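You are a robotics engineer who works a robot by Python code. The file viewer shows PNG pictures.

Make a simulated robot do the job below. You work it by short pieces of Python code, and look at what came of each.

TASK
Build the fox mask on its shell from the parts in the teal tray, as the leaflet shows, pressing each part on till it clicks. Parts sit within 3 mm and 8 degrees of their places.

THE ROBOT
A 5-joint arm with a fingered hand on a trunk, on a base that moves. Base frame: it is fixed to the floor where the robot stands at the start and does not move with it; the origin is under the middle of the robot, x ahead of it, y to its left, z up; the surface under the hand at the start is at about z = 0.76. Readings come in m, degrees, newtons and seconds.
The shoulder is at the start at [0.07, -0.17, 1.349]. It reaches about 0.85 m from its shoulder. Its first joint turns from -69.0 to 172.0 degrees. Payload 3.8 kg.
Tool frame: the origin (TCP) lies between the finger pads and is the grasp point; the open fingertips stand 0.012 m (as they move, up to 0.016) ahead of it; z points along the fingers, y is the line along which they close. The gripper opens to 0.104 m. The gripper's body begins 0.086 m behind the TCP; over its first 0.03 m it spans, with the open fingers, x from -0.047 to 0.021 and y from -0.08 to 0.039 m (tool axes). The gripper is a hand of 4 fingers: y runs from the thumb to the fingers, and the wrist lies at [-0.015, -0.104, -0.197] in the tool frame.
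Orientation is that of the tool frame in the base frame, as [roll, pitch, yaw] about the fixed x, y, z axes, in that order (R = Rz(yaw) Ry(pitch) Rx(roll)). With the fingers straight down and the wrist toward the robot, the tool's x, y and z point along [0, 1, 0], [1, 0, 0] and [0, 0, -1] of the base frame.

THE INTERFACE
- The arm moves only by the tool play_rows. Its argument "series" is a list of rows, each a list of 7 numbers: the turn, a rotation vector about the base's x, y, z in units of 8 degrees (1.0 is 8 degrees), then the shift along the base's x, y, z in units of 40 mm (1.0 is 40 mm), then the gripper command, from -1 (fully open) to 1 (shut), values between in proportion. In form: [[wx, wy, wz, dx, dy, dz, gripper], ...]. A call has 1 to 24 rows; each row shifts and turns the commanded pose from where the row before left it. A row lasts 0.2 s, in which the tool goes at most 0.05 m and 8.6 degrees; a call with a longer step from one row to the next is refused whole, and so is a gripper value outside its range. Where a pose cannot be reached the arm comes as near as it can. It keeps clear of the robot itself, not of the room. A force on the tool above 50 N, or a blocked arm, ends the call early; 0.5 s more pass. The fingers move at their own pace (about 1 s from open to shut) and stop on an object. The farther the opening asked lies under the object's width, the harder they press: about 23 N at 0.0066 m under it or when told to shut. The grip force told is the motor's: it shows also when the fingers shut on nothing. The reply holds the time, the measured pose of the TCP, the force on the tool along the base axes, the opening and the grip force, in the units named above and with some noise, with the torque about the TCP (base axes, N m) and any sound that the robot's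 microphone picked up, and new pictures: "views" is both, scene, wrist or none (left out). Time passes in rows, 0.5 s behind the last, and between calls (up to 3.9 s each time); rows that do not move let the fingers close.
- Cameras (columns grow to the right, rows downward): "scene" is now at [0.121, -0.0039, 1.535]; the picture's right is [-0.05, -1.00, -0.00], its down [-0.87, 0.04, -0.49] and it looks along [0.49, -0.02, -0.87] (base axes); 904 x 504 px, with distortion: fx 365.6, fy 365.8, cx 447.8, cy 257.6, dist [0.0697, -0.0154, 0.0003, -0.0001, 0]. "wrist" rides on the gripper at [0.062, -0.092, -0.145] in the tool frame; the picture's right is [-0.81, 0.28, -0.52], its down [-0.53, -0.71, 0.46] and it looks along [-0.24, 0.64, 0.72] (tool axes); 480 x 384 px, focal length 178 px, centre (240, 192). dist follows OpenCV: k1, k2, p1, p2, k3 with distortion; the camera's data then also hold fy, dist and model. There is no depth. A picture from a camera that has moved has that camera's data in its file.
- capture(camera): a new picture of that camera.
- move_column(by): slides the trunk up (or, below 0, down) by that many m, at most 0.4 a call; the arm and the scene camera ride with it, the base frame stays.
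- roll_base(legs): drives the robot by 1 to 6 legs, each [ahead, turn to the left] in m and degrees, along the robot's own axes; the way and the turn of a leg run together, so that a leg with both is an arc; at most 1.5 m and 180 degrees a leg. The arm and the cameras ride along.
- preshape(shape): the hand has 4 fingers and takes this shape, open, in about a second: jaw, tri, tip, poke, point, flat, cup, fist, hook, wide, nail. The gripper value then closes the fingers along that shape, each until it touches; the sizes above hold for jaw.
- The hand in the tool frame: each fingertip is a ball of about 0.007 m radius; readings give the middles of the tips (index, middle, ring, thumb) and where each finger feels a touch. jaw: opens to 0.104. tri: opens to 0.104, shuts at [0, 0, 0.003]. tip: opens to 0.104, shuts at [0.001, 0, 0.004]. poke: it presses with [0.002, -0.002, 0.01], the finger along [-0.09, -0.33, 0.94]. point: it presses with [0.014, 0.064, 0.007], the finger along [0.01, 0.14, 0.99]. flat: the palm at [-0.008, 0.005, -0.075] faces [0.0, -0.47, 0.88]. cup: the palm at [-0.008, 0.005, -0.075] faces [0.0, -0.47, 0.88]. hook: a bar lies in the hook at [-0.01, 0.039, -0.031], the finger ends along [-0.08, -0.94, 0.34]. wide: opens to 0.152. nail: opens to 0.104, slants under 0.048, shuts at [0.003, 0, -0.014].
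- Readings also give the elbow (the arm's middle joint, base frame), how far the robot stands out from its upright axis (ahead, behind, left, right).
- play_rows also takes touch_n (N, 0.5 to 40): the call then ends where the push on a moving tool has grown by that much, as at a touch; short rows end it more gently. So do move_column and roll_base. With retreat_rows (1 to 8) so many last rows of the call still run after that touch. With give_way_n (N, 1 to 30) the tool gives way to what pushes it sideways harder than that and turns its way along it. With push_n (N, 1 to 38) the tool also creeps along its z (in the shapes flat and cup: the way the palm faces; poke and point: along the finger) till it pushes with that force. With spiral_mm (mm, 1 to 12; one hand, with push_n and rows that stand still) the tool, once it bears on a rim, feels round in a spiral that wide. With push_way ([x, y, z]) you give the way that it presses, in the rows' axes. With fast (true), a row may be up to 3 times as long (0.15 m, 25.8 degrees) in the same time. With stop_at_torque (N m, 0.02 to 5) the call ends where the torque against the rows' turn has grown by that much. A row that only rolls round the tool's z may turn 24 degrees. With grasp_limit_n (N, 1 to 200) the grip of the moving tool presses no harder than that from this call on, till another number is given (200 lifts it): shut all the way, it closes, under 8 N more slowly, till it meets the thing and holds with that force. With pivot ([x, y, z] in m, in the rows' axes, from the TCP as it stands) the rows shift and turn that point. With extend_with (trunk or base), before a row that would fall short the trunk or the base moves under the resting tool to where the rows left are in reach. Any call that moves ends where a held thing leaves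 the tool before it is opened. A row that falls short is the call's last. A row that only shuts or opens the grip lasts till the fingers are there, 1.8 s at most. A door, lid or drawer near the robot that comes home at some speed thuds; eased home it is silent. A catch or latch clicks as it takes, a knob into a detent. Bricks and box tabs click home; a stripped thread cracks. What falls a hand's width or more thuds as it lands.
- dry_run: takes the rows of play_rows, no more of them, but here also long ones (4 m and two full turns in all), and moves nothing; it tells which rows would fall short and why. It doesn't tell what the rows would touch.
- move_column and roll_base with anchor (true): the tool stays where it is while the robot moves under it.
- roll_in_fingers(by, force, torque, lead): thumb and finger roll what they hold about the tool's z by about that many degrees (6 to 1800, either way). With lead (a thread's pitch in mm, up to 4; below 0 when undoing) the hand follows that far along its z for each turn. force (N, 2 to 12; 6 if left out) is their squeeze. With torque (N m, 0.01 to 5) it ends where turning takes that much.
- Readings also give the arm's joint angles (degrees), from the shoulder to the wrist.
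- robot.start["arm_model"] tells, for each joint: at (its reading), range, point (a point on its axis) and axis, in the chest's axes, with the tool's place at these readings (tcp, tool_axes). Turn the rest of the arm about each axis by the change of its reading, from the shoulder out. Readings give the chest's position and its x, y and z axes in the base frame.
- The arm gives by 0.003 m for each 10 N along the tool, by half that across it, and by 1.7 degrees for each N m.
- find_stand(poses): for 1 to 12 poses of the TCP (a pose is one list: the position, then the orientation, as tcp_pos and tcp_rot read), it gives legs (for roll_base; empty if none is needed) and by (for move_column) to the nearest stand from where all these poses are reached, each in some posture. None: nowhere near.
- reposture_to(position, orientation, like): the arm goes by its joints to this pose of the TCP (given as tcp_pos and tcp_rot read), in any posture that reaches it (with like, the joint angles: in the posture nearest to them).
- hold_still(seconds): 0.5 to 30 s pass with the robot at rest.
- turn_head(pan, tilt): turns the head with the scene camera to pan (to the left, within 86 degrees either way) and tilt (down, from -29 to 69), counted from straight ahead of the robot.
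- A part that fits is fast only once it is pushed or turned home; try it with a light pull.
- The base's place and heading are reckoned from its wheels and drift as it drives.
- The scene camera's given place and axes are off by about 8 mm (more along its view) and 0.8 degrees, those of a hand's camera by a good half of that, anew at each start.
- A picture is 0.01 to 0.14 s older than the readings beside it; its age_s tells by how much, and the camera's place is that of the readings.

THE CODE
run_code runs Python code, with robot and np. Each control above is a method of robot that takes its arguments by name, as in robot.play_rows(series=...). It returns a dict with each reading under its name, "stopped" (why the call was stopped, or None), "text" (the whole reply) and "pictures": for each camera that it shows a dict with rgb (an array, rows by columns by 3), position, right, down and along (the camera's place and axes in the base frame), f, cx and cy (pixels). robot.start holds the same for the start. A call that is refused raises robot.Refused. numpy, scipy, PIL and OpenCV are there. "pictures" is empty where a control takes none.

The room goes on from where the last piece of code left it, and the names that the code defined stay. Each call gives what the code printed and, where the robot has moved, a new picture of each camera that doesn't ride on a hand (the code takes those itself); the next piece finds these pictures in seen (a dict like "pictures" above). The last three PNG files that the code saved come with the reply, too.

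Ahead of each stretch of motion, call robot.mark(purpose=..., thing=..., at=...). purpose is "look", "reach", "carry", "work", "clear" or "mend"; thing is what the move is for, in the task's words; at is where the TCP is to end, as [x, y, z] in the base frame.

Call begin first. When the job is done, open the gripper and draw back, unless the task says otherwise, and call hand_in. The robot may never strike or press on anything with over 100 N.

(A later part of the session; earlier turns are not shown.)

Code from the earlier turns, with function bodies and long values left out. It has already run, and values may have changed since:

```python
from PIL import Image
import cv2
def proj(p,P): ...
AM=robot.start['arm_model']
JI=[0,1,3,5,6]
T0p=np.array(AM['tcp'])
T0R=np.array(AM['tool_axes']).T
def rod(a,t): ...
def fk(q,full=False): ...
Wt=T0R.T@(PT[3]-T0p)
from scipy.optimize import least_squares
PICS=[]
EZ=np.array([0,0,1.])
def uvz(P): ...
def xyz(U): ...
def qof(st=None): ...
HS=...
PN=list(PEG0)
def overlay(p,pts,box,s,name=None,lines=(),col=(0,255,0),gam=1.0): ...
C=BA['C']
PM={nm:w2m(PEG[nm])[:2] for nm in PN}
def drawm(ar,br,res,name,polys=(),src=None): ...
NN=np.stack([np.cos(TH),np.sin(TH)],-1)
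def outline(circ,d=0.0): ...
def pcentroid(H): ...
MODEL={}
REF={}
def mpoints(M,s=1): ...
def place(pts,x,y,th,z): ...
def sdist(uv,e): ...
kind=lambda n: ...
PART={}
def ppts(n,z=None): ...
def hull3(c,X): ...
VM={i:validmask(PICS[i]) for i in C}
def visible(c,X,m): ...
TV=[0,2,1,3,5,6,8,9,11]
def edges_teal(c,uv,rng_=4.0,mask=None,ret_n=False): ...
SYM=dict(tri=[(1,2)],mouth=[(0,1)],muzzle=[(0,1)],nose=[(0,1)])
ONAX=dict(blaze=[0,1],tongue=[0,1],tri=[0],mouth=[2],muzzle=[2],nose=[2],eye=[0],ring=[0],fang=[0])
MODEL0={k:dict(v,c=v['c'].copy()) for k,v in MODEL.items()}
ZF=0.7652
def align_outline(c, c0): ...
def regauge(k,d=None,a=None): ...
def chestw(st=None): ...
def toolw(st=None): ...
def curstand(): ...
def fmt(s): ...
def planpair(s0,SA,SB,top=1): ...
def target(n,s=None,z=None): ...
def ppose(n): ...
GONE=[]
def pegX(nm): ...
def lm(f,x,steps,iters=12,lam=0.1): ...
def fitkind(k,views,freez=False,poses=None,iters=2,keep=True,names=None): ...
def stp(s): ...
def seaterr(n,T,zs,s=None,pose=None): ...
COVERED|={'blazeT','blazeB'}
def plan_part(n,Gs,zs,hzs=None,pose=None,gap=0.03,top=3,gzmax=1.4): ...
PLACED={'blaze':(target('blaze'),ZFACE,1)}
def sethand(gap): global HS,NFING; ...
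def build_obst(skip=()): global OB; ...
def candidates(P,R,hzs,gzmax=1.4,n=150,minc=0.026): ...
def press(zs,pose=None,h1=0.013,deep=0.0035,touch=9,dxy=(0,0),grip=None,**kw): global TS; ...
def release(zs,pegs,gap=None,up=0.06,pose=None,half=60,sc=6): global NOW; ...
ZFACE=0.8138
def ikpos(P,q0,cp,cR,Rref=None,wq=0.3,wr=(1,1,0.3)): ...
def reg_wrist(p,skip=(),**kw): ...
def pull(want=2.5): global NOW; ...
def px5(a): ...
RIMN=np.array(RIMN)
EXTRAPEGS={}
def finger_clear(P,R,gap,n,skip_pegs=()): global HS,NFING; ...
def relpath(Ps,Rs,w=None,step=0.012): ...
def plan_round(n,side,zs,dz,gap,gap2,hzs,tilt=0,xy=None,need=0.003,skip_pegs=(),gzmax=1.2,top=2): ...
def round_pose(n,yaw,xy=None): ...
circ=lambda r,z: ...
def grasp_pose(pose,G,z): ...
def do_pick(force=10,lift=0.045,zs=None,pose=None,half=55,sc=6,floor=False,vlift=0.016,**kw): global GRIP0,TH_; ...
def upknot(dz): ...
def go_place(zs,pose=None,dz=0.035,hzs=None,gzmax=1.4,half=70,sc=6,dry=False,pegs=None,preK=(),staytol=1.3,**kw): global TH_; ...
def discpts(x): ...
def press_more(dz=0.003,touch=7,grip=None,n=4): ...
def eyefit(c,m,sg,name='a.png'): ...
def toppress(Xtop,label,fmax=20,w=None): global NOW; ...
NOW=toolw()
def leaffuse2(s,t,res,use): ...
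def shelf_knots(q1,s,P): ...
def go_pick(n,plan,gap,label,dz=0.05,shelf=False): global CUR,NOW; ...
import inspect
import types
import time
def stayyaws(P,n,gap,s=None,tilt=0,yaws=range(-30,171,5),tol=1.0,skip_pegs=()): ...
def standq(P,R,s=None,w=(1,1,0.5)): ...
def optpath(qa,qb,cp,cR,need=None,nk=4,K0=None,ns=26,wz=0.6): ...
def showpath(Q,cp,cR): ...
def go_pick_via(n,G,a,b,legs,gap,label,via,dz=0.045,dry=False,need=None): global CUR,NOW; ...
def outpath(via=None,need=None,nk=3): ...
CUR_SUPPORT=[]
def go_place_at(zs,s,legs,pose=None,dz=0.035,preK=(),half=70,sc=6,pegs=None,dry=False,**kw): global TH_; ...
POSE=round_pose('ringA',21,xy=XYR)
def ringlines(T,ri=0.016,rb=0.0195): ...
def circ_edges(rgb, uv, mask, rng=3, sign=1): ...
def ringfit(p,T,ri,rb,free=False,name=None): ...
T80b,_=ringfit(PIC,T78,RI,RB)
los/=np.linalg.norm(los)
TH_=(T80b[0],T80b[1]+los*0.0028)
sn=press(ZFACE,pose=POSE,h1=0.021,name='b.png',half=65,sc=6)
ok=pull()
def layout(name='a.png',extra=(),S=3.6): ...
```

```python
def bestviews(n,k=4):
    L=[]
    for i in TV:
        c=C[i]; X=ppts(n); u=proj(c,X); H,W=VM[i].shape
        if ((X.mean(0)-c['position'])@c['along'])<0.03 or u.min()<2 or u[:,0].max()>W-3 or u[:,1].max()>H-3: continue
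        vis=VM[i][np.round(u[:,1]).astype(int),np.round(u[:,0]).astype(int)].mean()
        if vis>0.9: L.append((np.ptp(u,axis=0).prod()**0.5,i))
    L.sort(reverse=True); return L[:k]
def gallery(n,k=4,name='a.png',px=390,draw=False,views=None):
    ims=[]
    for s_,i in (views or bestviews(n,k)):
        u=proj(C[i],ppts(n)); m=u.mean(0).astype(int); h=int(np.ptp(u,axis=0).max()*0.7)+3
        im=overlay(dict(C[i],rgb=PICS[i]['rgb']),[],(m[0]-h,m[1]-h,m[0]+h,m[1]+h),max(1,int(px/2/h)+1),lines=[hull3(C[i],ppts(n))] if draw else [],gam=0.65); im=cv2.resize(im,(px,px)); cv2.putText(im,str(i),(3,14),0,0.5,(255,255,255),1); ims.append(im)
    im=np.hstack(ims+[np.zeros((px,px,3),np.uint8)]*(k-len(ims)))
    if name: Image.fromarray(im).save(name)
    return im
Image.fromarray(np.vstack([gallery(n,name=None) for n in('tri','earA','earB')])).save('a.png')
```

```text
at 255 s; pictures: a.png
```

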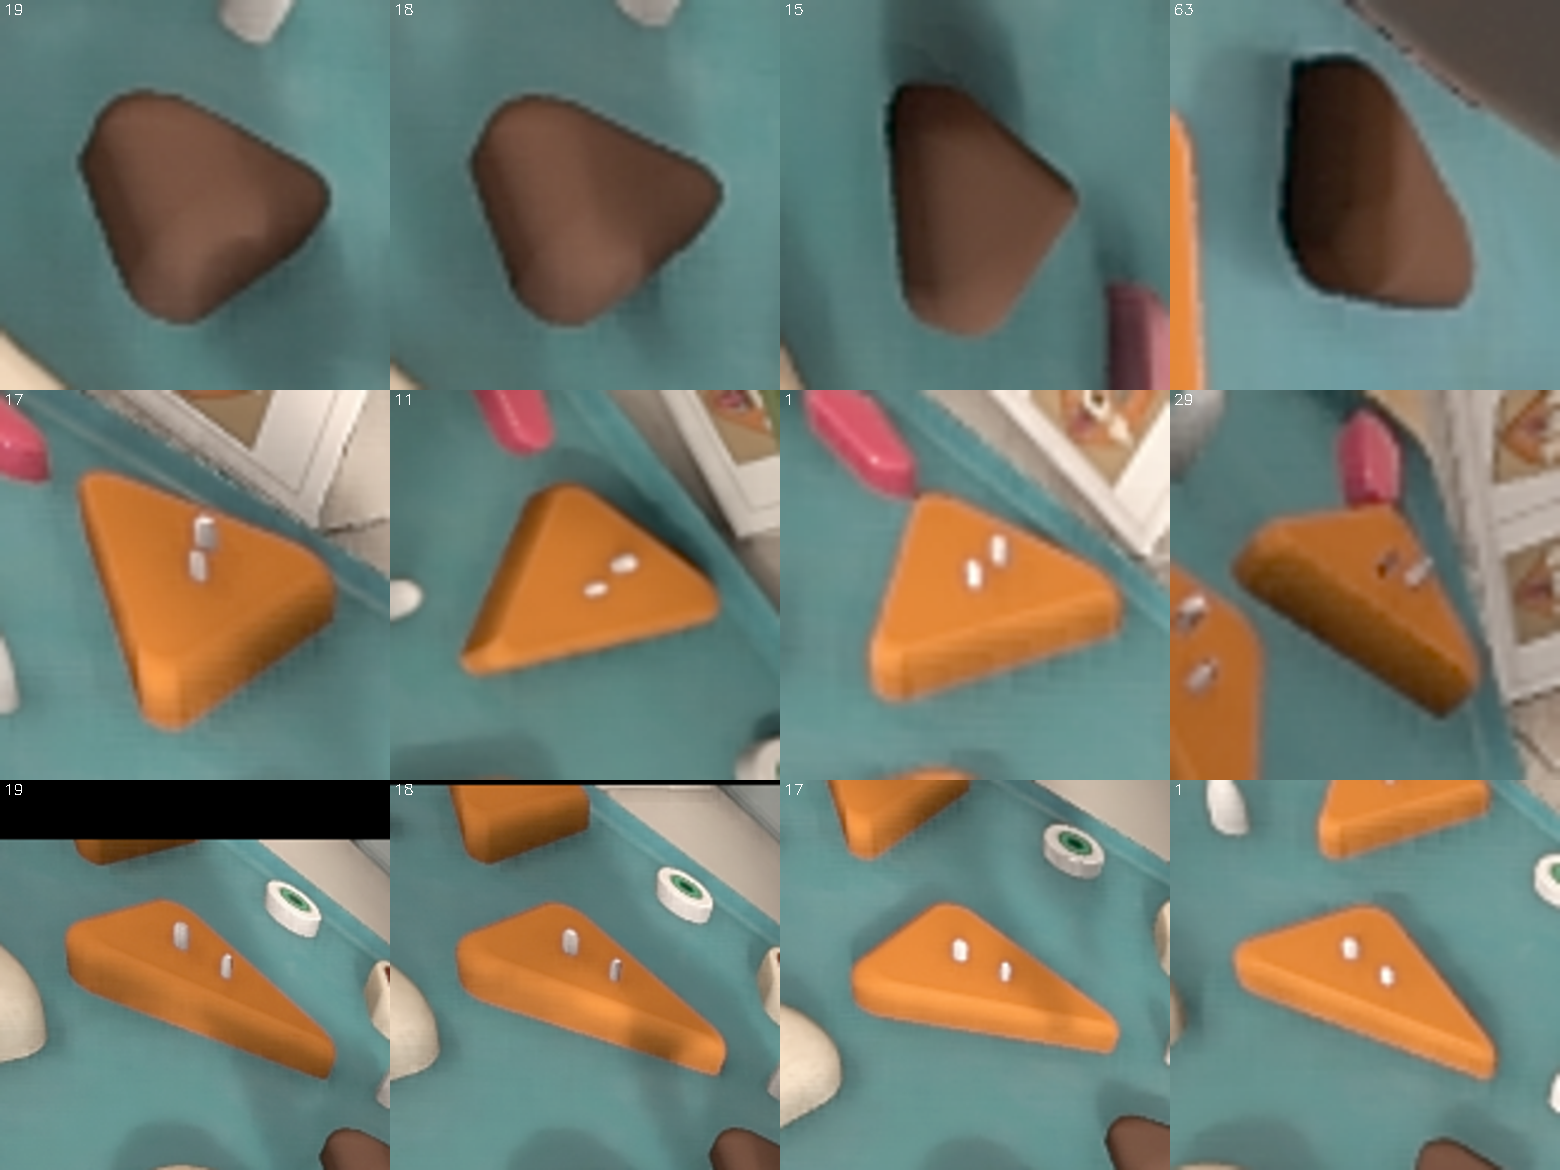

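```python
_mp0=mpoints if '_mp0' not in globals() else _mp0
def mpoints(M,s=1):
    if 'L' not in M: return _mp0(M,s)
    return np.vstack([np.c_[o*[1,s],np.full(len(o),z*M['h'])] for o,z in((outline(c),z) for c,z in zip(M['L'],M['zs']))])
def init_layers(k,zs=(0,0.2,0.4,0.6,0.78,0.92,1.0)):
    M=MODEL[k]; zs=np.array(zs); t=np.clip((zs*M['h']-(M['h']-M['rz']))/M['rz'],0,1); d=M['rt']*(1-np.sqrt(1-t*t))*0.8; L=[]
    for a in d:
        c=M['c'].copy(); ex=np.maximum(a-c[:,2]+0.002,0); c[:,2]=np.maximum(c[:,2]-a,0.002); nr=np.linalg.norm(c[:,:2],axis=1,keepdims=True)+1e-9; c[:,:2]-=c[:,:2]/nr*np.minimum(ex[:,None]*1.5,nr*0.8); L.append(c)
    return dict(M,L=np.array(L),zs=zs)
def fitlayers(k,views,iters=3,M=None,sm=0.25,extra=(),rng=2.5):
    M=M or (MODEL[k] if 'L' in MODEL[k] else init_layers(k)); names=[n for n in PART if kind(n)==k]; sh=M['L'].shape; nL=np.prod(sh); zs=M['zs']
    x=np.r_[M['L'].ravel()*1e3,M['h']*1e3,np.concatenate([[PART[n]['x']*1e3,PART[n]['y']*1e3,np.degrees(PART[n]['th'])] for n in names])]; x0=x.copy(); h0=(outline(MODEL0[k]['c'])@NN[::6].T).max(0)*1e3
    def un(x):
        L=x[:nL].reshape(sh)*1e-3; L=L.copy()
        for a,b in SYM.get(k,[]): L[:,b]=L[:,a]*[1,-1,1]
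        for a in ONAX.get(k,[]): L[:,a,1]=0
        if sh[1]==1: L[:,0,:2]=0
        return dict(M,L=L,h=x[nL]*1e-3),{n:(x[nL+1+3*j]*1e-3,x[nL+2+3*j]*1e-3,np.radians(x[nL+3+3*j])) for j,n in enumerate(names)}
    dz=np.diff(zs)[:,None,None]
    for it in range(iters):
        Mx,ps=un(x); E={}
        for n in names:
            X=place(mpoints(Mx,PART[n]['s']),*ps[n],ZF)
            for i in views:
                if i in C and n not in PICS[i].get('gone',()) and n not in PICS[i].get('moved',()) and visible(C[i],X,VM[i]):
                    e=edges_teal(C[i],proj(C[i],X),rng+1.5*(it==0),VM[i])
                    if len(e)>8: E[n,i]=e
        def f(x):
            Mx,ps=un(x); pts=mpoints(Mx); X={n:place(pts*[1,PART[n]['s'],1],*ps[n],ZF) for n in names}
            r=np.concatenate([sdist(proj(C[i],X[n]),e) for (n,i),e in E.items()]); r=np.sign(r)*np.sqrt(2*0.09*(np.sqrt(1+r*r/0.09)-1))
            L=Mx['L']*1e3; sl=np.diff(L,axis=0)/dz/x[nL]; top=(pts[:,:2]@NN[::6].T).max(0)*1e3
            return np.r_[r,np.diff(sl,axis=0).ravel()*sm*np.repeat(np.linspace(4,1,sh[0]-2),sh[1]*3),sl[0].ravel()*0.6,(top-h0)*0.05,np.minimum(L[...,2]-1,0).ravel()*2,(x-x0)*0.01]
        x,r,sd=lm(f,x,0.2,6)
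    Mx,ps=un(x); pts=mpoints(Mx); err={(n,i):round(float(np.mean(np.minimum(np.abs(sdist(proj(C[i],place(pts*[1,PART[n]['s'],1],*ps[n],ZF)),e)),1))),2) for (n,i),e in E.items()}
    print(k,'h %.1f'%(Mx['h']*1e3),'err',round(np.mean(list(err.values())),3),len(err),{n:((np.array(ps[n])-ppose(n))*[1e3,1e3,57.3]).round(2).tolist() for n in names})
    for c,z in zip(Mx['L'],zs): print('  z %.1f'%(z*Mx['h']*1e3),(c*1e3).round(1).tolist())
    return Mx,ps
def keeplayers(k,Mx,ps):
    # take the widest outline as footprint and set it on the leaflet's outline
    top=(mpoints(Mx)[:,:2]@NN.T).max(0); c0=Mx['L'][1].copy()
    c=least_squares(lambda x:np.r_[((x.reshape(-1,3)[:,:2]@NN.T+x.reshape(-1,3)[:,2:3]).max(0)-top)*1e3,(x-c0.ravel())*10],c0.ravel()).x.reshape(-1,3)
    d,a=(np.zeros(2),0) if len(c)==1 else align_outline(c,MODEL0[k]['c'])[:2]
    if k in ONAX: d=d*[1,0]; a=0
    MODEL[k]=dict(Mx,c=c,L=Mx['L'].copy())
    for n in ps: PART[n].update(x=ps[n][0],y=ps[n][1],th=ps[n][2])
    if len(c)>1: regauge(k,d,a); MODEL[k]['L'][...,:2]=MODEL[k]['L'][...,:2]@rod(EZ,a)[:2,:2].T+d
    print('gauge',(d*1e3).round(2),round(np.degrees(a),2),np.round(align_outline(MODEL[k]['c'],MODEL0[k]['c'])[2:],2))
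print(np.mean(list(fitkind('tri',TV,keep=False,iters=1)[3].values())))
t0=time.time(); Mx,ps=fitlayers('tri',TV); print(time.time()-t0); print(MODEL0['tri']['c']*1e3)
```

```text
0.22173572818298704
tri h 21.2 err 0.18 10 {'tri': [-0.22, 0.09, -0.13]}
  z 0.0 [[24.9, 0.0, 3.4], [-8.9, 12.8, 9.9], [-8.9, -12.8, 9.9]]
  z 4.2 [[24.9, 0.0, 5.0], [-8.6, 12.8, 10.4], [-8.6, -12.8, 10.4]]
  z 8.5 [[25.2, 0.0, 4.5], [-8.9, 12.7, 10.3], [-8.9, -12.7, 10.3]]
  z 12.7 [[25.7, 0.0, 3.7], [-8.8, 12.5, 10.0], [-8.8, -12.5, 10.0]]
  z 16.5 [[23.5, 0.0, 3.6], [-7.7, 11.2, 9.5], [-7.7, -11.2, 9.5]]
  z 19.5 [[19.7, 0.0, 3.3], [-6.3, 9.3, 8.1], [-6.3, -9.3, 8.1]]
  z 21.2 [[16.7, 0.0, 2.3], [-4.7, 8.0, 6.5], [-4.7, -8.0, 6.5]]
17.73833394050598
[[ 24.9277  -0.       4.5   ]
 [-11.0723  17.       6.5   ]
 [-11.0723 -17.       6.5   ]]
at 255 s; pictures: none, as the robot has not moved
```

```python
TRI_OLD=(MODEL['tri'],dict(PART['tri'])); keeplayers('tri',Mx,ps); print(MODEL['tri']['c']*1e3+np.r_[REF['tri']*1e3,0])
gallery('tri',4,'a.png',draw=True)
```

```text
gauge [-0.37  0.  ] 0.0 [0.1  0.61]
[[ 91.595    0.       5.0298]
 [ 58.0922  12.6194  10.568 ]
 [ 58.092  -12.6196  10.5678]]
at 255 s; pictures: a.png
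```

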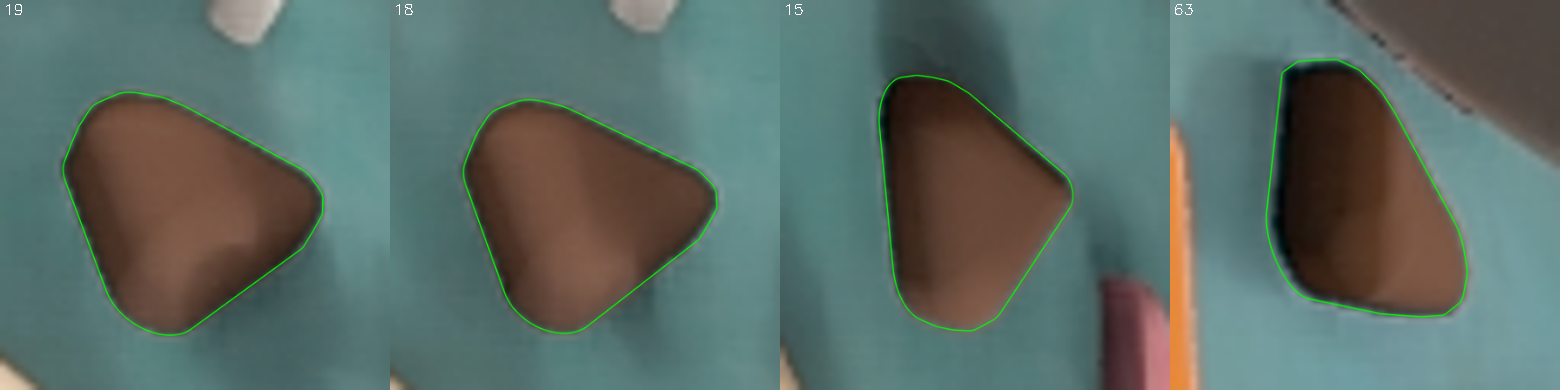

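```python
polys=[outline(MODEL[k]['c'])*[1,s]+REF[k]*[1,s] for k in('tri','ear','pink','brow','blaze','ring') for s in(1,-1)]
drawm((-0.04,0.18),(-0.14,0.14),0.0002,'a.png',polys)
```

```text
at 255 s; pictures: a.png
```

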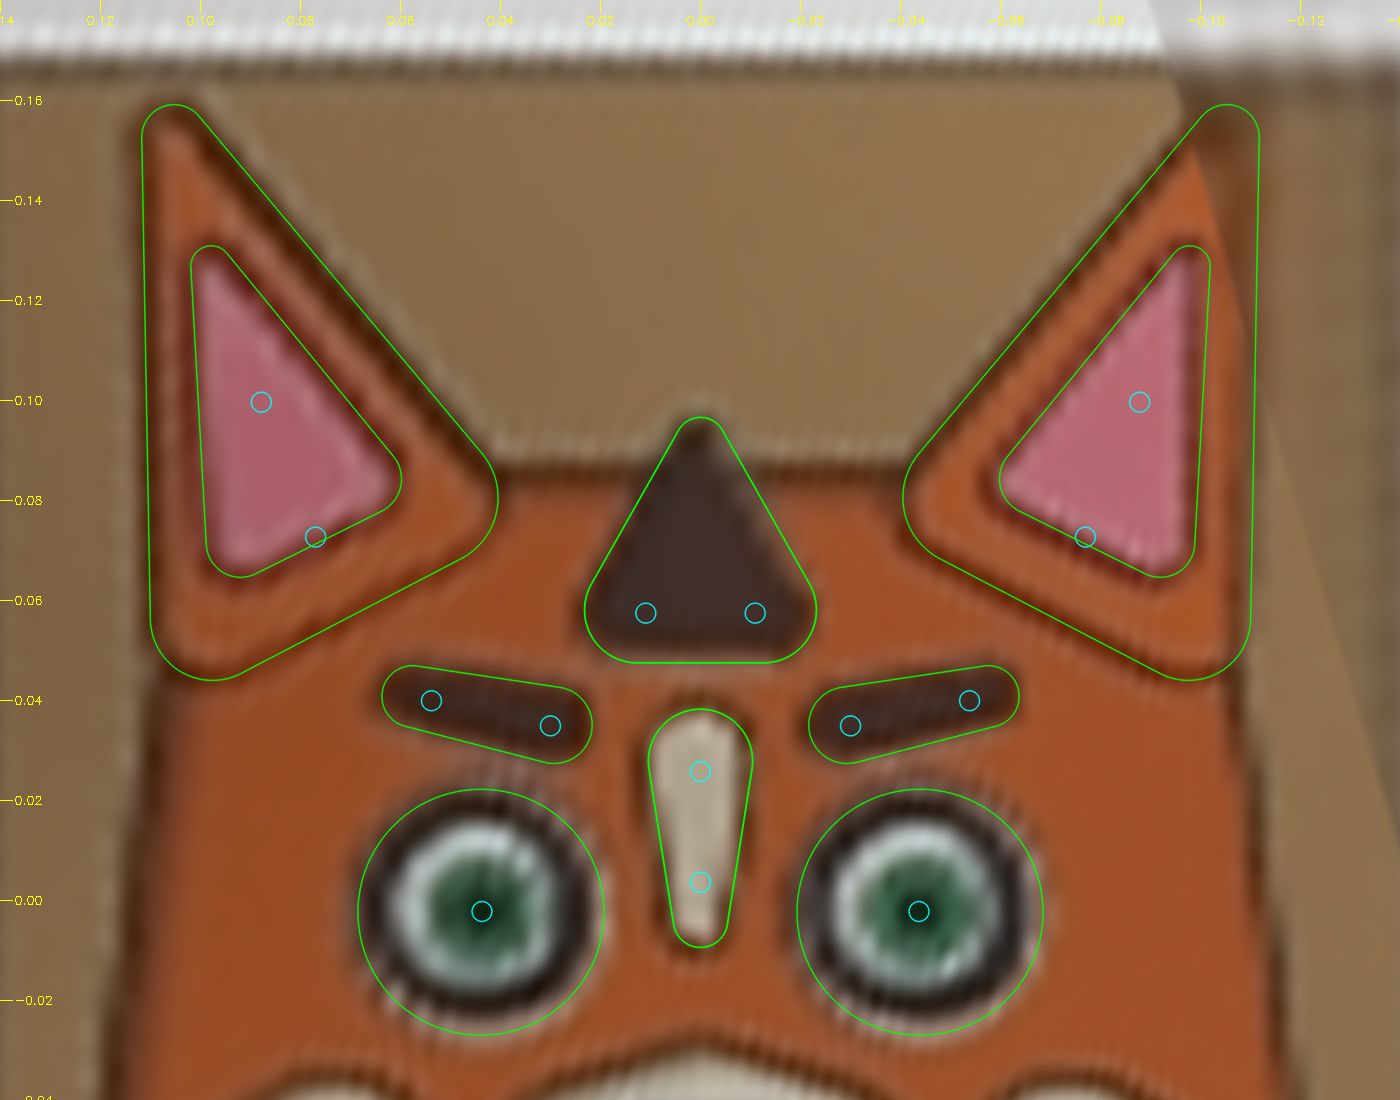

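```python
WROT=(1,1,0.5); n='tri'; PART[n]['s']=1; build_obst(); t0=time.time()
Gs=[dict(a=-0.0075,b=0,phi=ph,dz=0.0135,tilt=t,cost=abs(t)*0.005) for ph,t in((90,0),(90,-10),(90,-20),(-90,0),(-90,10),(-90,20))]
for G in Gs: print(G['phi'],G['tilt'],'pick %.1f place %.1f'%(finger_clear(*grasp_pose(ppose(n),G,ZF),0.058,n)*1e3,finger_clear(*grasp_pose(target(n),G,ZFACE),0.053,n,('triL','triR'))*1e3))
PLN=plan_part(n,Gs,ZFACE,[1.26,1.36,1.46],gap=0.058,top=5); print(time.time()-t0)
```

```text
90 0 pick 20.1 place 5.6
90 -10 pick 18.3 place 4.3
90 -20 pick 15.4 place 2.9
-90 0 pick 13.9 place 5.2
-90 10 pick 14.7 place 3.9
-90 20 pick 15.5 place 2.6
no place {'a': -0.0075, 'b': 0, 'phi': 90, 'dz': 0.0135, 'tilt': 0, 'cost': 0.0}
1.65 {'a': -0.0075, 'b': 0, 'phi': 90, 'dz': 0.0135, 'tilt': -20, 'cost': 0.1} 
   pick  u 0.010 v 0.136 h 25 hz 1.26 gz 0.07 gxy 1.51 q [-40.  52. 120. -47.  35.] [[0.12, -23.99], [-0.02, -32.94]] 
   place u 0.050 v 0.265 h 82 hz 1.46 gz 0.49 gxy 1.21 q [-29.  44.  63.  -5.  35.] [[0.04, 18.01], [0.1, 38.99]]
2.08 {'a': -0.0075, 'b': 0, 'phi': -90, 'dz': 0.0135, 'tilt': 10, 'cost': 0.05} 
   pick  u 0.050 v 0.386 h 10 hz 1.46 gz 1.28 gxy 1.03 q [  8.  25.  40. -78. 153.] [[0.31, -20.99], [0.06, -50.94]] 
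   place u 0.050 v 0.397 h 58 hz 1.46 gz 0.97 gxy 1.15 q [ 15.  24.  45. -92. 156.] [[-0.01, 24.01], [0.02, 23.99]]
2.08 {'a': -0.0075, 'b': 0, 'phi': -90, 'dz': 0.0135, 'tilt': 20, 'cost': 0.1} 
   pick  u -0.050 v 0.398 h 13 hz 1.36 gz 1.16 gxy 1.39 q [  9.  33.  53. -91. 156.] [[0.38, -2.99], [-0.02, -65.94]] 
   place u -0.050 v 0.396 h 58 hz 1.36 gz 0.96 gxy 1.60 q [  14.   35.   57. -100.  155.] [[-0.0, 45.0]]
2.2 {'a': -0.0075, 'b': 0, 'phi': -90, 'dz': 0.0135, 'tilt': 0, 'cost': 0.0} 
   pick  u 0.050 v 0.224 h 13 hz 1.46 gz 0.77 gxy 0.88 q [ 16.  16.  39. -90. 154.] [[0.18, -32.99], [0.03, -35.94]] 
   place u 0.050 v 0.447 h 49 hz 1.46 gz 0.89 gxy 1.15 q [ 19.  22.  43. -94. 144.] [[0.0, 58.8], [0.22, 0.0], [0.0, -22.8]]
2.33 {'a': -0.0075, 'b': 0, 'phi': 90, 'dz': 0.0135, 'tilt': -10, 'cost': 0.05} 
   pick  u -0.050 v -0.173 h 28 hz 1.26 gz 0.18 gxy 1.43 q [ 12.   8.  92. -66.  -4.] [[-0.22, -53.93]] 
   place u 0.050 v 0.291 h 88 hz 1.46 gz 1.24 gxy 1.41 q [-38.  47.  56.  10.  51.] [[0.0, 31.63], [0.47, 0.0], [0.0, 28.37]]
10.993445873260498
at 255 s; pictures: none, as the robot has not moved
```

```python
def pinch(n,phi,thru,dz=0.0135,tilt=0,cost=0,rb=0.0065,quiet=False):
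    # ball tips of radius rb closing along heading phi on the line through 'thru' (left version, rel. to REF, mirrored here)
    s=PART[n]['s']; O=outline(MODEL[kind(n)]['c'])*[1,s]; thru=np.array(thru)*[1,s]; d=np.array([np.cos(np.radians(phi)),np.sin(np.radians(phi))]); h=(O@NN.T).max(0)+rb; T=[];A=[]
    for sg in(1,-1):
        k=NN@d*sg>0.05; t=(h[k]-NN[k]@thru)/(NN[k]@d*sg); j=t.argmin(); T.append(sg*t[j]); nn=NN[k][j]; A.append(np.degrees(np.arcsin(d[0]*nn[1]-d[1]*nn[0])))
    c=thru+d*np.mean(T); w=T[0]-T[1]-2*rb; com=pcentroid(O)-c; off=d[0]*com[1]-d[1]*com[0]
    if not quiet: print(n,'phi',phi,'width %.1f'%(w*1e3),'contact angles',np.round(A),'centroid off the line %.1f'%(off*1e3))
    return dict(a=c[0],b=c[1],phi=phi,dz=dz,tilt=tilt,cost=cost+abs(tilt)*0.005,w=w)
ce=MODEL['ear']['c']; print(ce*1e3); EI=ce[2,:2]+[0.003,0]; EO=ce[1,:2]+[0.002,-0.0015]
GA=[pinch('earA',ph,EI,tilt=t) for ph,t in((87,0),(87,-10),(87,-20),(-93,0),(-93,-10),(-93,10))]
GB=[pinch('earB',ph,p,tilt=t) for ph,p,t in((50,EO,0),(50,EO,-10),(91,EI,0),(91,EI,-15),(-89,EI,0),(-89,EI,15))]
for n,Gs in(('earA',GA),('earB',GB)):
    for G in Gs: print(n,G['phi'],G['tilt'],'pick %.1f place %.1f'%(finger_clear(*grasp_pose(ppose(n),G,ZF),G['w']+0.012,n)*1e3,finger_clear(*grasp_pose(target(n),G,ZFACE),G['w']+0.008,n,('earL1','earL2','earR1','earR2'))*1e3))
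PLA=plan_part('earA',GA,ZFACE,[1.26,1.36,1.46],gap=0.082,top=4)
PLB=plan_part('earB',GB,ZFACE,[1.26,1.36,1.46],gap=0.082,top=4)
```

```text
[[ 57.9995  20.5786   6.4837]
 [-38.2441  12.9284  12.4224]
 [-14.1101 -30.4028  13.7943]]
earA phi 87 width 71.3 contact angles [ 3. -7.] centroid off the line -9.5
earA phi 87 width 71.3 contact angles [ 3. -7.] centroid off the line -9.5
earA phi 87 width 71.3 contact angles [ 3. -7.] centroid off the line -9.5
earA phi -93 width 71.3 contact angles [ 7. -3.] centroid off the line 9.5
earA phi -93 width 71.3 contact angles [ 7. -3.] centroid off the line 9.5
earA phi -93 width 71.3 contact angles [ 7. -3.] centroid off the line 9.5
earB phi 50 width 75.4 contact angles [ 3. -2.] centroid off the line -20.5
earB phi 50 width 75.4 contact angles [ 3. -2.] centroid off the line -20.5
earB phi 91 width 71.1 contact angles [-9.  1.] centroid off the line -10.6
earB phi 91 width 71.1 contact angles [-9.  1.] centroid off the line -10.6
earB phi -89 width 71.1 contact angles [-1.  9.] centroid off the line 10.6
earB phi -89 width 71.1 contact angles [-1.  9.] centroid off the line 10.6
earA 87 0 pick -2.3 place 18.7
earA 87 -10 pick -2.9 place 16.3
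earA 87 -20 pick -3.6 place 13.8
earA -93 0 pick 0.1 place 19.8
earA -93 -10 pick 0.1 place 19.8
earA -93 10 pick 0.1 place 19.8
earB 50 0 pick -8.6 place 44.2
earB 50 -10 pick -8.3 place 43.8
earB 91 0 pick 31.2 place 20.8
earB 91 -15 pick 25.0 place 17.7
earB -89 0 pick 25.1 place 18.4
earB -89 15 pick 16.2 place 14.9
no place {'a': np.float64(-0.009963543690579476), 'b': np.float64(-0.008525613531525957), 'phi': 87, 'dz': 0.0135, 'tilt': 0, 'cost': 0.0, 'w': np.float64(0.07129121358078445)}
no pick {'a': np.float64(-0.009963543690579476), 'b': np.float64(-0.008525613531525957), 'phi': 87, 'dz': 0.0135, 'tilt': -20, 'cost': 0.1, 'w': np.float64(0.07129121358078445)}
no pick {'a': np.float64(-0.009963543690579479), 'b': np.float64(-0.008525613531525957), 'phi': -93, 'dz': 0.0135, 'tilt': 0, 'cost': 0.0, 'w': np.float64(0.07129121358078445)}
no pick {'a': np.float64(-0.009963543690579479), 'b': np.float64(-0.008525613531525957), 'phi': -93, 'dz': 0.0135, 'tilt': -10, 'cost': 0.05, 'w': np.float64(0.07129121358078445)}
no pick {'a': np.float64(-0.009963543690579479), 'b': np.float64(-0.008525613531525957), 'phi': -93, 'dz': 0.0135, 'tilt': 10, 'cost': 0.05, 'w': np.float64(0.07129121358078445)}
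2.08 {'a': np.float64(-0.01), 'b': np.float64(-0.0085), 'phi': 87, 'dz': 0.0135, 'tilt': -10, 'cost': 0.05, 'w': np.float64(0.0713)} 
   pick  u 0.030 v 0.321 h 37 hz 1.36 gz 1.17 gxy 1.81 q [ 23.  30.  39. -94. 116.] [[0.2, -11.99], [0.1, -32.94]] 
   place u 0.050 v 0.406 h 85 hz 1.46 gz 1.35 gxy 1.48 q [-38.  47.  53.  13.  51.] [[0.09, 48.0]]
no place {'a': np.float64(-0.010727426823643358), 'b': np.float64(0.008480643946591027), 'phi': 91, 'dz': 0.0135, 'tilt': 0, 'cost': 0.0, 'w': np.float64(0.07109856485097461)}
no pick {'a': np.float64(-0.010727426823643355), 'b': np.float64(0.008480643946591027), 'phi': -89, 'dz': 0.0135, 'tilt': 0, 'cost': 0.0, 'w': np.float64(0.07109856485097461)}
0.7 {'a': np.float64(-0.0216), 'b': np.float64(0.0061), 'phi': 50, 'dz': 0.0135, 'tilt': -10, 'cost': 0.05, 'w': np.float64(0.0754)} 
   pick  u 0.010 v -0.017 h 58 hz 1.26 gz 1.23 gxy 1.90 q [ -9.  38. 103. -99.  83.] [[-0.05, -23.93]] 
   place u 0.010 v -0.020 h 58 hz 1.26 gz 0.35 gxy 1.16 q [ 41.  23.  49. -58.  12.] [[-0.0, 0.0]]
1.31 {'a': np.float64(-0.0216), 'b': np.float64(0.0061), 'phi': 50, 'dz': 0.0135, 'tilt': 0, 'cost': 0.0, 'w': np.float64(0.0754)} 
   pick  u 0.010 v 0.104 h 67 hz 1.36 gz 0.97 gxy 1.07 q [-46.  47.  97. -62. 122.] [[0.07, -14.93]] 
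   place u 0.010 v 0.283 h 79 hz 1.46 gz 0.63 gxy 1.30 q [-35.  47.  57.  -4.  81.] [[0.18, 12.0]]
1.89 {'a': np.float64(-0.0107), 'b': np.float64(0.0085), 'phi': 91, 'dz': 0.0135, 'tilt': -15, 'cost': 0.075, 'w': np.float64(0.0711)} 
   pick  u 0.010 v 0.092 h 34 hz 1.26 gz 0.78 gxy 1.43 q [-12.  30. 112. -70.  26.] [[0.07, -23.99], [-0.02, -23.94]] 
   place u 0.050 v 0.315 h 76 hz 1.46 gz 1.25 gxy 1.31 q [-39.  46.  60.  10.  37.] [[0.01, 15.01], [0.22, 26.99]]
2.1 {'a': np.float64(-0.0107), 'b': np.float64(0.0085), 'phi': -89, 'dz': 0.0135, 'tilt': 15, 'cost': 0.075, 'w': np.float64(0.0711)} 
   pick  u -0.030 v 0.426 h 16 hz 1.36 gz 1.32 gxy 2.03 q [ 27.  28.  34. -95. 163.] [[0.37, -2.99], [0.03, -62.94]] 
   place u -0.050 v 0.404 h 49 hz 1.36 gz 0.94 gxy 1.58 q [ 15.  35.  58. -98. 144.] [[-0.03, 33.0]]
at 255 s; pictures: none, as the robot has not moved
```

```python
def traymap(grips=(),name='a.png',S=2.4):
    im=np.full((1100,1500,3),255,np.uint8)
    def f(X): U=uvz(np.c_[np.atleast_2d(X)[:,:2],np.zeros(len(np.atleast_2d(X)))]); return np.round(np.c_[(0.445-U[:,1])*1e3*S,(0.78-U[:,0])*1e3*S]).astype(np.int32)
    yy,xx=np.mgrid[:1100,:1500]; W=xyz(np.c_[0.78-yy.ravel()/S/1e3,0.445-xx.ravel()/S/1e3,0*xx.ravel()]); d=(W[:,:2]@RIMN[:,:2].T-RIMN[:,2]).max(1).reshape(yy.shape); im[np.abs(d)<0.003]=(0,160,160)
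    for n in PART:
        if n in GONE: continue
        O=place(np.c_[outline(MODEL[kind(n)]['c'])*[1,PART[n]['s']],0*outline(MODEL[kind(n)]['c'])[:,0]],*ppose(n),0); cv2.polylines(im,[f(O)],True,(0,0,0),2); c=np.array(ppose(n)[:2]); th=PART[n]['th']
        cv2.putText(im,n,tuple(f(c)[0].tolist()),0,0.5,(0,0,200),1); cv2.arrowedLine(im,tuple(f(c)[0].tolist()),tuple(f(c+0.015*np.array([np.cos(th),np.sin(th)]))[0].tolist()),(200,0,0),1)
    for n,G in grips:
        P,R=grasp_pose(ppose(n),G,ZF); w=G['w']/2+0.006+0.0075
        for sg,col in((1,(200,0,200)),(-1,(0,150,0))): cv2.circle(im,tuple(f(P+R@[0,sg*w,0.004])[0].tolist()),int(8*S),col,2)
        cv2.line(im,tuple(f(P+R@[0,w,0])[0].tolist()),tuple(f(P-R@[0,w,0])[0].tolist()),(150,150,150),1)
    Image.fromarray(im).save(name)
traymap([('earA',GA[0]),('earB',GB[0]),('earB',GB[2])])
```

```text
at 255 s; pictures: a.png
```

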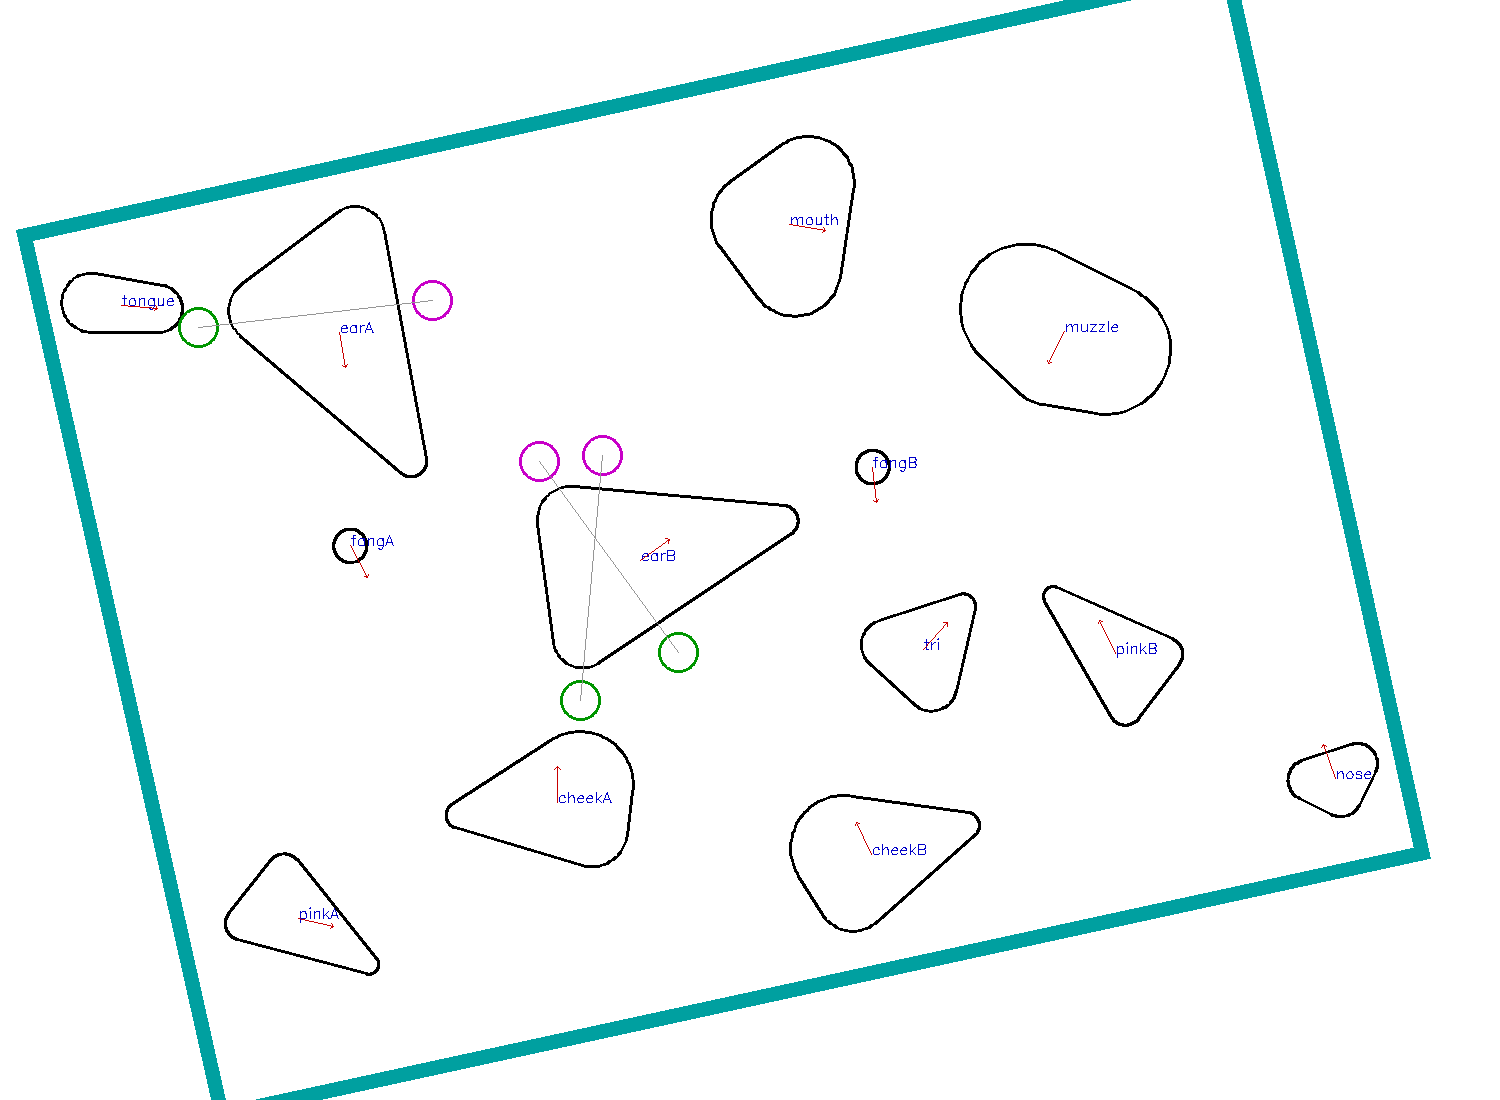

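```python
from scipy.spatial import ConvexHull
def part3d(n):
    if n in PLACED: pose,z,s=PLACED[n]
    else: pose,z,s=ppose(n),ZF,PART[n]['s']
    return place(mpoints(MODEL[kind(n)],s),*pose,z)
U3=np.array([[np.cos(e)*np.cos(a),np.cos(e)*np.sin(a),np.sin(e)] for e in np.radians([0,15,30,45,60,75]) for a in np.radians(np.arange(0,360,7.5))]+[[0,0,1]])
def finger_clear(P,R,gap,n,skip_pegs=(),who=False,ymid=0):
    global HS,NFING
    keep=HS,NFING; sethand(gap); S=(HS[:-3,:3]+[0,ymid,0])@R.T+P; r=HS[:-3,3]; HS,NFING=keep; D={}
    for m in PART:
        if m==n or m in CUR_SUPPORT or (m in GONE and m not in PLACED): continue
        X=part3d(m)
        if np.linalg.norm(X.mean(0)-P)<0.2: D[m]=(S@U3.T-(X@U3.T).max(0)).max(1)
    rim=np.abs((S[:,:2]@RIMN[:,:2].T-RIMN[:,2]).max(1)); D['rim']=np.hypot(np.maximum(rim-0.003,0),np.maximum(S[:,2]-0.78,0))
    for k,X in [(k,pegX(k)) for k in PN]+list(EXTRAPEGS.items()):
        if k not in COVERED and k not in skip_pegs: D[k]=np.hypot(np.maximum(np.linalg.norm(S[:,:2]-X[:2],axis=1)-0.003,0),np.maximum(S[:,2]-X[2]-0.004,0))
    k=min(D,key=lambda k:(D[k]-r).min()); return ((D[k]-r).min(),k,int((D[k]-r).argmin())) if who else (D[k]-r).min()
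def fc2(n,G,zs=ZFACE,g1=0.012,g2=0.008,pegs=(),pose=None):
    a=finger_clear(*grasp_pose(ppose(n),G,ZF),G['w']+g1,n,who=True); b=finger_clear(*grasp_pose(pose or target(n),G,zs),G['w']+g2,n,pegs,who=True)
    print('   ',n,G['phi'],G['tilt'],'pick %.1f %s %d  place %.1f %s %d'%(a[0]*1e3,*a[1:],b[0]*1e3,*b[1:]))
Mx,ps=fitlayers('cheek',TV); 
for da in(0.003,0.006,0.008):
    G=pinch('earA',87,ce[2,:2]+[da,0],tilt=-10); fc2('earA',G,g1=0.009,pegs=('earL1','earL2'))
for t in(0,10): fc2('tri',pinch('tri',-90,[-0.0075,0],tilt=t),pegs=('triL','triR'),g2=0.007)
```

```text
cheek h 25.1 err 0.207 23 {'cheekA': [-0.05, 0.84, -0.42], 'cheekB': [-0.15, -0.87, 0.68]}
  z 0.0 [[-5.4, 40.3, 5.0], [7.8, -10.1, 22.1], [-12.0, -15.5, 14.4]]
  z 5.0 [[-6.3, 40.2, 5.1], [7.8, -10.2, 22.1], [-11.6, -15.3, 14.7]]
  z 10.1 [[-5.7, 40.6, 5.0], [7.5, -10.3, 22.3], [-11.5, -15.2, 14.9]]
  z 15.1 [[-5.5, 40.3, 4.5], [7.6, -10.6, 21.3], [-12.2, -15.2, 13.8]]
  z 19.6 [[-5.9, 39.3, 3.3], [7.4, -10.2, 19.3], [-10.9, -13.7, 13.4]]
  z 23.1 [[-5.4, 36.2, 2.8], [6.6, -7.9, 16.9], [-9.6, -11.9, 11.5]]
  z 25.1 [[-5.2, 31.6, 3.0], [4.5, -6.9, 16.0], [-9.0, -10.6, 9.9]]
earA phi 87 width 71.3 contact angles [ 3. -7.] centroid off the line -9.5
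    earA 87 -10 pick -1.0 tongue 2  place 16.3 triL 5
earA phi 87 width 70.8 contact angles [  3. -18.] centroid off the line -6.5
    earA 87 -10 pick 1.0 tongue 2  place 18.5 triL 5
earA phi 87 width 70.1 contact angles [  3. -22.] centroid off the line -4.5
    earA 87 -10 pick 2.6 tongue 2  place 20.2 triL 5
tri phi -90 width 46.3 contact angles [4. 4.] centroid off the line 7.1
    tri -90 0 pick 17.3 earB 5  place 6.0 browA 2
tri phi -90 width 46.3 contact angles [4. 4.] centroid off the line 7.1
    tri -90 10 pick 17.6 earB 5  place 4.7 browA 2
at 255 s; pictures: none, as the robot has not moved
```

```python
keeplayers('cheek',Mx,ps)
def plan_from(s0,n,Gs,zs,hzs,gap=None,top=2,pose=None,gzmax=1.4,cache={}):
    out=[]
    for G in Gs:
        key=(n,round(G['a'],4),round(G['b'],4),G['phi'],G['tilt'],G['dz'],tuple(hzs),zs,len(GONE),gzmax); sethand(gap or G['w']+0.012)
        if key not in cache: cache[key]=(candidates(*grasp_pose(ppose(n),G,ZF),hzs,gzmax),candidates(*grasp_pose(pose or target(n),G,zs),hzs,gzmax))
        SA,SB=cache[key]
        if not SA or not SB: print('   no','pick' if not SA else 'place',n,G['phi'],G['tilt']); continue
        for c,a,b,l1,l2 in planpair(s0,SA,SB,1): out.append((c+G.get('cost',0),G,a,b,l1,l2))
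    out.sort(key=lambda a:a[0])
    for c,G,a,b,l1,l2 in out[:top]: print(n,round(c,2),'phi',G['phi'],'tilt',G['tilt'],'\n   pick ',fmt(a),np.round(l1,2).tolist(),'\n   place',fmt(b),np.round(l2,2).tolist())
    return out
build_obst(); s0=curstand(); HZ=[1.26,1.41,1.46]
GT=[pinch('tri',ph,[-0.0075,0],tilt=t,quiet=True) for ph,t in((-90,5),(-90,10),(-90,14),(90,-15))]
GA=[pinch('earA',ph,ce[2,:2]+[0.0075,0],tilt=t,quiet=True) for ph,t in((87,-5),(87,-10),(87,-14),(83,-8),(90,-12))]
PT=plan_from(s0,'tri',GT,ZFACE,HZ,top=4)
PA=plan_from(PT[0][3],'earA',GA,ZFACE,HZ,top=4)
```

```text
gauge [-0.33  0.83] -1.24 [0.59 0.42]
tri 1.81 phi 90 tilt -15 
   pick  u 0.010 v 0.014 h 40 hz 1.26 gz 0.35 gxy 1.30 q [-39.  51. 121. -55.  48.] [[-0.02, -41.93]] 
   place u 0.030 v 0.228 h 88 hz 1.41 gz 1.21 gxy 1.64 q [-40.  55.  65.  -1.  57.] [[0.0, 26.47], [0.22, 0.0], [0.0, 21.53]]
tri 1.9 phi -90 tilt 10 
   pick  u 0.030 v 0.387 h 7 hz 1.41 gz 0.97 gxy 1.10 q [  7.  27.  54. -91. 150.] [[0.34, -20.99], [0.02, -53.94]] 
   place u 0.010 v 0.366 h 58 hz 1.41 gz 0.96 gxy 1.47 q [ 21.  28.  44. -97. 152.] [[-0.03, 51.0]]
tri 1.94 phi -90 tilt 14 
   pick  u -0.010 v 0.359 h 13 hz 1.41 gz 1.11 gxy 1.17 q [ 10.  28.  48. -88. 156.] [[0.33, -11.99], [-0.0, -56.94]] 
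   place u 0.010 v 0.387 h 58 hz 1.41 gz 0.90 gxy 1.31 q [ 14.  28.  53. -98. 156.] [[0.04, 45.0]]
tri 1.99 phi -90 tilt 5 
   pick  u 0.010 v 0.362 h 7 hz 1.41 gz 1.00 gxy 1.20 q [ 15.  25.  44. -91. 146.] [[0.33, -17.99], [0.0, -56.94]] 
   place u 0.010 v 0.377 h 55 hz 1.41 gz 0.98 gxy 1.58 q [ 25.  27.  40. -97. 146.] [[-0.02, 24.01], [0.03, 23.99]]
Traceback (most recent call last):
  File "code63", line 44, in sclear
    def sclear(s): return armclear(s['q'],*stp(s))
                          ~~~~~~~~^^^^^^^^^^^^^^^^
  File "code63", line 42, in armclear
    S,r=spheres(q,cp,cR); E=envd(S); d={n:(E[n]-r)[NFING:].min()+0.018 for n in('table','shell','parts')}; d.update({n:(E[n]-r).min() for n in('shelf','leaf','wall')})
        ~~~~~~~^^^^^^^^^
  File "code63", line 17, in spheres
    p,R,pts,_=fk(q,True); S=[HS[:,:3]@R.T+p]; r=[HS[:,3]]; t=np.linspace(0,1,6)[:,None]
              ~~^^^^^^^^
  File "code3", line 12, in fk
    pts.append(R@PT[i]+t); axs.append(R@AX[i])
               ~^~~~~~
ValueError: setting an array element with a sequence. The requested array has an inhomogeneous shape after 1 dimensions. The detected shape was (6,) + inhomogeneous part.
at 255 s; pictures: none, as the robot has not moved
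```

```python
import dis
PLT=PT; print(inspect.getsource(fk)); print(robot.start['arm_model'])
def gl(code):
    s={i.argval for i in dis.get_instructions(code) if i.opname in('LOAD_GLOBAL','LOAD_NAME')}
    for c in code.co_consts:
        if hasattr(c,'co_code'): s|=gl(c)
    return s
used={}
for k_,v_ in list(globals().items()):
    if isinstance(v_,types.FunctionType) and v_.__globals__ is globals():
        for g_ in gl(v_.__code__): used.setdefault(g_,[]).append(k_)
mine='PT RI RB TB GA GB GT EI EO PA HZ U3 ce OPT TILT XYL XYR KO Pa Pb los tc k x a b e R P K G S c n s t l h u p T ims cl Mx ps polys Gs PLA PLB PLN T78 T80 sB legs q1 P1 qc cp cR TR fs nm f fc yaw side xy ok sn r t0 s0 i da'.split()
print({g_:used[g_] for g_ in mine if g_ in used})
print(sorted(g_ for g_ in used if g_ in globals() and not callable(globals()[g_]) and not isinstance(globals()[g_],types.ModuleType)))
```

```text
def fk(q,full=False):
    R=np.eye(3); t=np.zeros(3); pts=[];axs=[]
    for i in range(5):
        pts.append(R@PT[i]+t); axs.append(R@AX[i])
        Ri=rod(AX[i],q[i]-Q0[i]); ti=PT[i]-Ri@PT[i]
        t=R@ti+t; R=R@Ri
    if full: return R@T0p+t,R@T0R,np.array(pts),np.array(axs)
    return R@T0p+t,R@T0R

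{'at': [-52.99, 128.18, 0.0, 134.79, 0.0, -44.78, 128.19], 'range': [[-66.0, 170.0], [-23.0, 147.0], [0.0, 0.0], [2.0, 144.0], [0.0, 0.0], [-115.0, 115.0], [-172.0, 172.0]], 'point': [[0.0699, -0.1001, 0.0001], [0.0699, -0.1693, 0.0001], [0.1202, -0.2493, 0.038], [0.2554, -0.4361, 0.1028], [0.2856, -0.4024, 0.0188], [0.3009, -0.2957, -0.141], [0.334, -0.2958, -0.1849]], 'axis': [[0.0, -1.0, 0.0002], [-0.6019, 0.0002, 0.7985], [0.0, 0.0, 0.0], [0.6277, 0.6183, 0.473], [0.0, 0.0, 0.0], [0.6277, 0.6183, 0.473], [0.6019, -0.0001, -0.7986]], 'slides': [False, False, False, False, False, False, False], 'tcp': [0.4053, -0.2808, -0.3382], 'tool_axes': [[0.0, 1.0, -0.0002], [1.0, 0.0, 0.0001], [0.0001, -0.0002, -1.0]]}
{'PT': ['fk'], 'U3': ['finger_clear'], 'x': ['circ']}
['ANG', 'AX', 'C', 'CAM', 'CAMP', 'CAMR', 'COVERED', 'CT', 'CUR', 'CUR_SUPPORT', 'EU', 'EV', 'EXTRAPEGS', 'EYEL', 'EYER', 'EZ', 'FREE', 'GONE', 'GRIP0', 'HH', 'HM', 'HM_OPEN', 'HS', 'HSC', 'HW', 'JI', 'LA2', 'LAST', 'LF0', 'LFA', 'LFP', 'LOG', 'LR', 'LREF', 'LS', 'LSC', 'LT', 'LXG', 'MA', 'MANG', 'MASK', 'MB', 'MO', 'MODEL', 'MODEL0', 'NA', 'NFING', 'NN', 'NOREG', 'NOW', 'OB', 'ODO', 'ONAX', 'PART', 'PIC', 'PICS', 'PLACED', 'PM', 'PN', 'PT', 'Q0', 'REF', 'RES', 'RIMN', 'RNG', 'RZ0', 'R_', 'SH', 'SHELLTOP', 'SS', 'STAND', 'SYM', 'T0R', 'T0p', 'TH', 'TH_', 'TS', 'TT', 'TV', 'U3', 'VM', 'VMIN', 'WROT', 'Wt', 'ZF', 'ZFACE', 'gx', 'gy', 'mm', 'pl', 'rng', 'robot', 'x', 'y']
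at 255 s; pictures: none, as the robot has not moved
```

```python
import linecache,re
src={k_:''.join(v_[2]) for k_,v_ in linecache.cache.items() if k_.startswith('code') and len(v_)>2}
print(len(src))
for k_,v_ in src.items():
    for l_ in v_.splitlines():
        if re.search(r'\bPT\b',l_) and int(k_[4:])<100: print(k_,l_[:260])
```

```text
145
code3 Q0=np.radians(np.array(AM['at'])[JI]); PT=np.array(AM['point'])[JI]; AX=np.array(AM['axis'])[JI]; AX/=np.linalg.norm(AX,axis=1,keepdims=True)
code3         pts.append(R@PT[i]+t); axs.append(R@AX[i])
code3         Ri=rod(AX[i],q[i]-Q0[i]); ti=PT[i]-Ri@PT[i]
code3 Wt=T0R.T@(PT[3]-T0p); A7t=T0R.T@AX[4]; print(Wt,A7t)
code3 print(np.linalg.norm(PT[2]-PT[1]),np.linalg.norm(PT[3]-PT[2]))
at 255 s; pictures: none, as the robot has not moved
```

```python
PT=np.array(AM['point'])[JI]; print(Wt,T0R.T@(PT[3]-T0p)); cp,cR=chestw(); print(cR@fk(qof())[0]+cp,toolw()[0],NOW[0])
RESERVED=set(g_ for g_ in used if g_ in globals())
PLA=plan_from(PLT[1][3],'earA',GA,ZFACE,HZ,top=4)
```

```text
[-0.0149 -0.1044 -0.1972] [-0.0149 -0.1044 -0.1972]
[0.6653 0.3528 0.8805] [0.6653 0.3519 0.8817] [0.666  0.3513 0.8825]
   no place earA 87 -5
   no place earA 87 -10
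earA 2.75 phi 87 tilt -14 
   pick  u 0.010 v 0.586 h 16 hz 1.26 gz 0.85 gxy 2.07 q [ 23.  39.  53. -99.  90.] [[0.23, 27.01], [-0.0, -69.01]] 
   place u 0.030 v 0.456 h 79 hz 1.46 gz 1.33 gxy 1.48 q [-37.  46.  53.  13.  43.] [[0.01, 60.01], [-0.14, 2.99]]
earA 2.78 phi 90 tilt -12 
   pick  u 0.010 v 0.572 h 16 hz 1.26 gz 0.81 gxy 1.89 q [ 20.  39.  59. -99.  90.] [[0.22, 24.01], [-0.02, -66.01]] 
   place u 0.050 v 0.405 h 85 hz 1.46 gz 1.38 gxy 1.51 q [-38.  46.  52.  14.  47.] [[0.02, 63.01], [-0.19, 5.99]]
earA 2.83 phi 83 tilt -8 
   pick  u 0.010 v 0.604 h 13 hz 1.26 gz 0.80 gxy 1.91 q [ 21.  39.  57. -98.  95.] [[0.24, 27.01], [-0.0, -72.01]] 
   place u 0.050 v 0.413 h 85 hz 1.46 gz 1.38 gxy 1.52 q [-38.  47.  51.  14.  55.] [[0.01, 66.01], [-0.2, 5.99]]
at 255 s; pictures: none, as the robot has not moved
```

```python
def feas_table(n,mk,phis,tilts,hzs,zs=ZFACE,gzmax=1.8):
    for ph in phis:
        for t in tilts:
            G=mk(ph,t); sethand(G['w']+0.01); row=[]
            for pose,z in((ppose(n),ZF),(target(n),zs)):
                P,R=grasp_pose(pose,G,z); o=[]
                for hz in hzs:
                    S=candidates(P,R,[hz],gzmax,n=15); o.append('%3d/%.1f'%(len(S),min(s['gz'] for s in S)) if S else '   -   ')
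                row.append(' '.join(o))
            print(ph,'%3d'%t,'pick',row[0],'| place',row[1])
t0=time.time(); feas_table('earA',lambda ph,t:pinch('earA',ph,ce[2,:2]+[0.006,0],tilt=t,quiet=True),(76,82,88),(0,-6,-12,-18),(1.3,1.36,1.42,1.48)); print(time.time()-t0)
```

```text
76   0 pick  22/0.8  26/0.8   4/1.4    -    | place    -       -       -       -   
76  -6 pick  10/0.9  13/0.8    -       -    | place    -       -      5/1.4   6/1.3
76 -12 pick   1/1.2   4/1.0    -       -    | place    -       -     53/0.8  20/0.7
76 -18 pick    -       -       -       -    | place    -       -     45/0.3  38/0.2
82   0 pick  30/0.8  31/0.8   8/1.3    -    | place    -       -       -       -   
82  -6 pick  17/0.8  17/0.9   2/1.7    -    | place    -       -       -      1/1.7
82 -12 pick   4/0.9   6/1.0    -       -    | place    -       -     35/1.1  12/1.0
82 -18 pick    -       -       -       -    | place    -       -     35/0.6  27/0.5
88   0 pick  46/0.8  43/0.8  12/1.2    -    | place    -       -       -       -   
88  -6 pick  24/0.8  27/0.8   4/1.5    -    | place    -       -       -       -   
88 -12 pick  10/0.9  11/0.9    -       -    | place    -       -     17/1.4   5/1.4
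88 -18 pick    -       -       -       -    | place    -       -     51/0.8  20/0.8
79.19814229011536
at 255 s; pictures: none, as the robot has not moved
```

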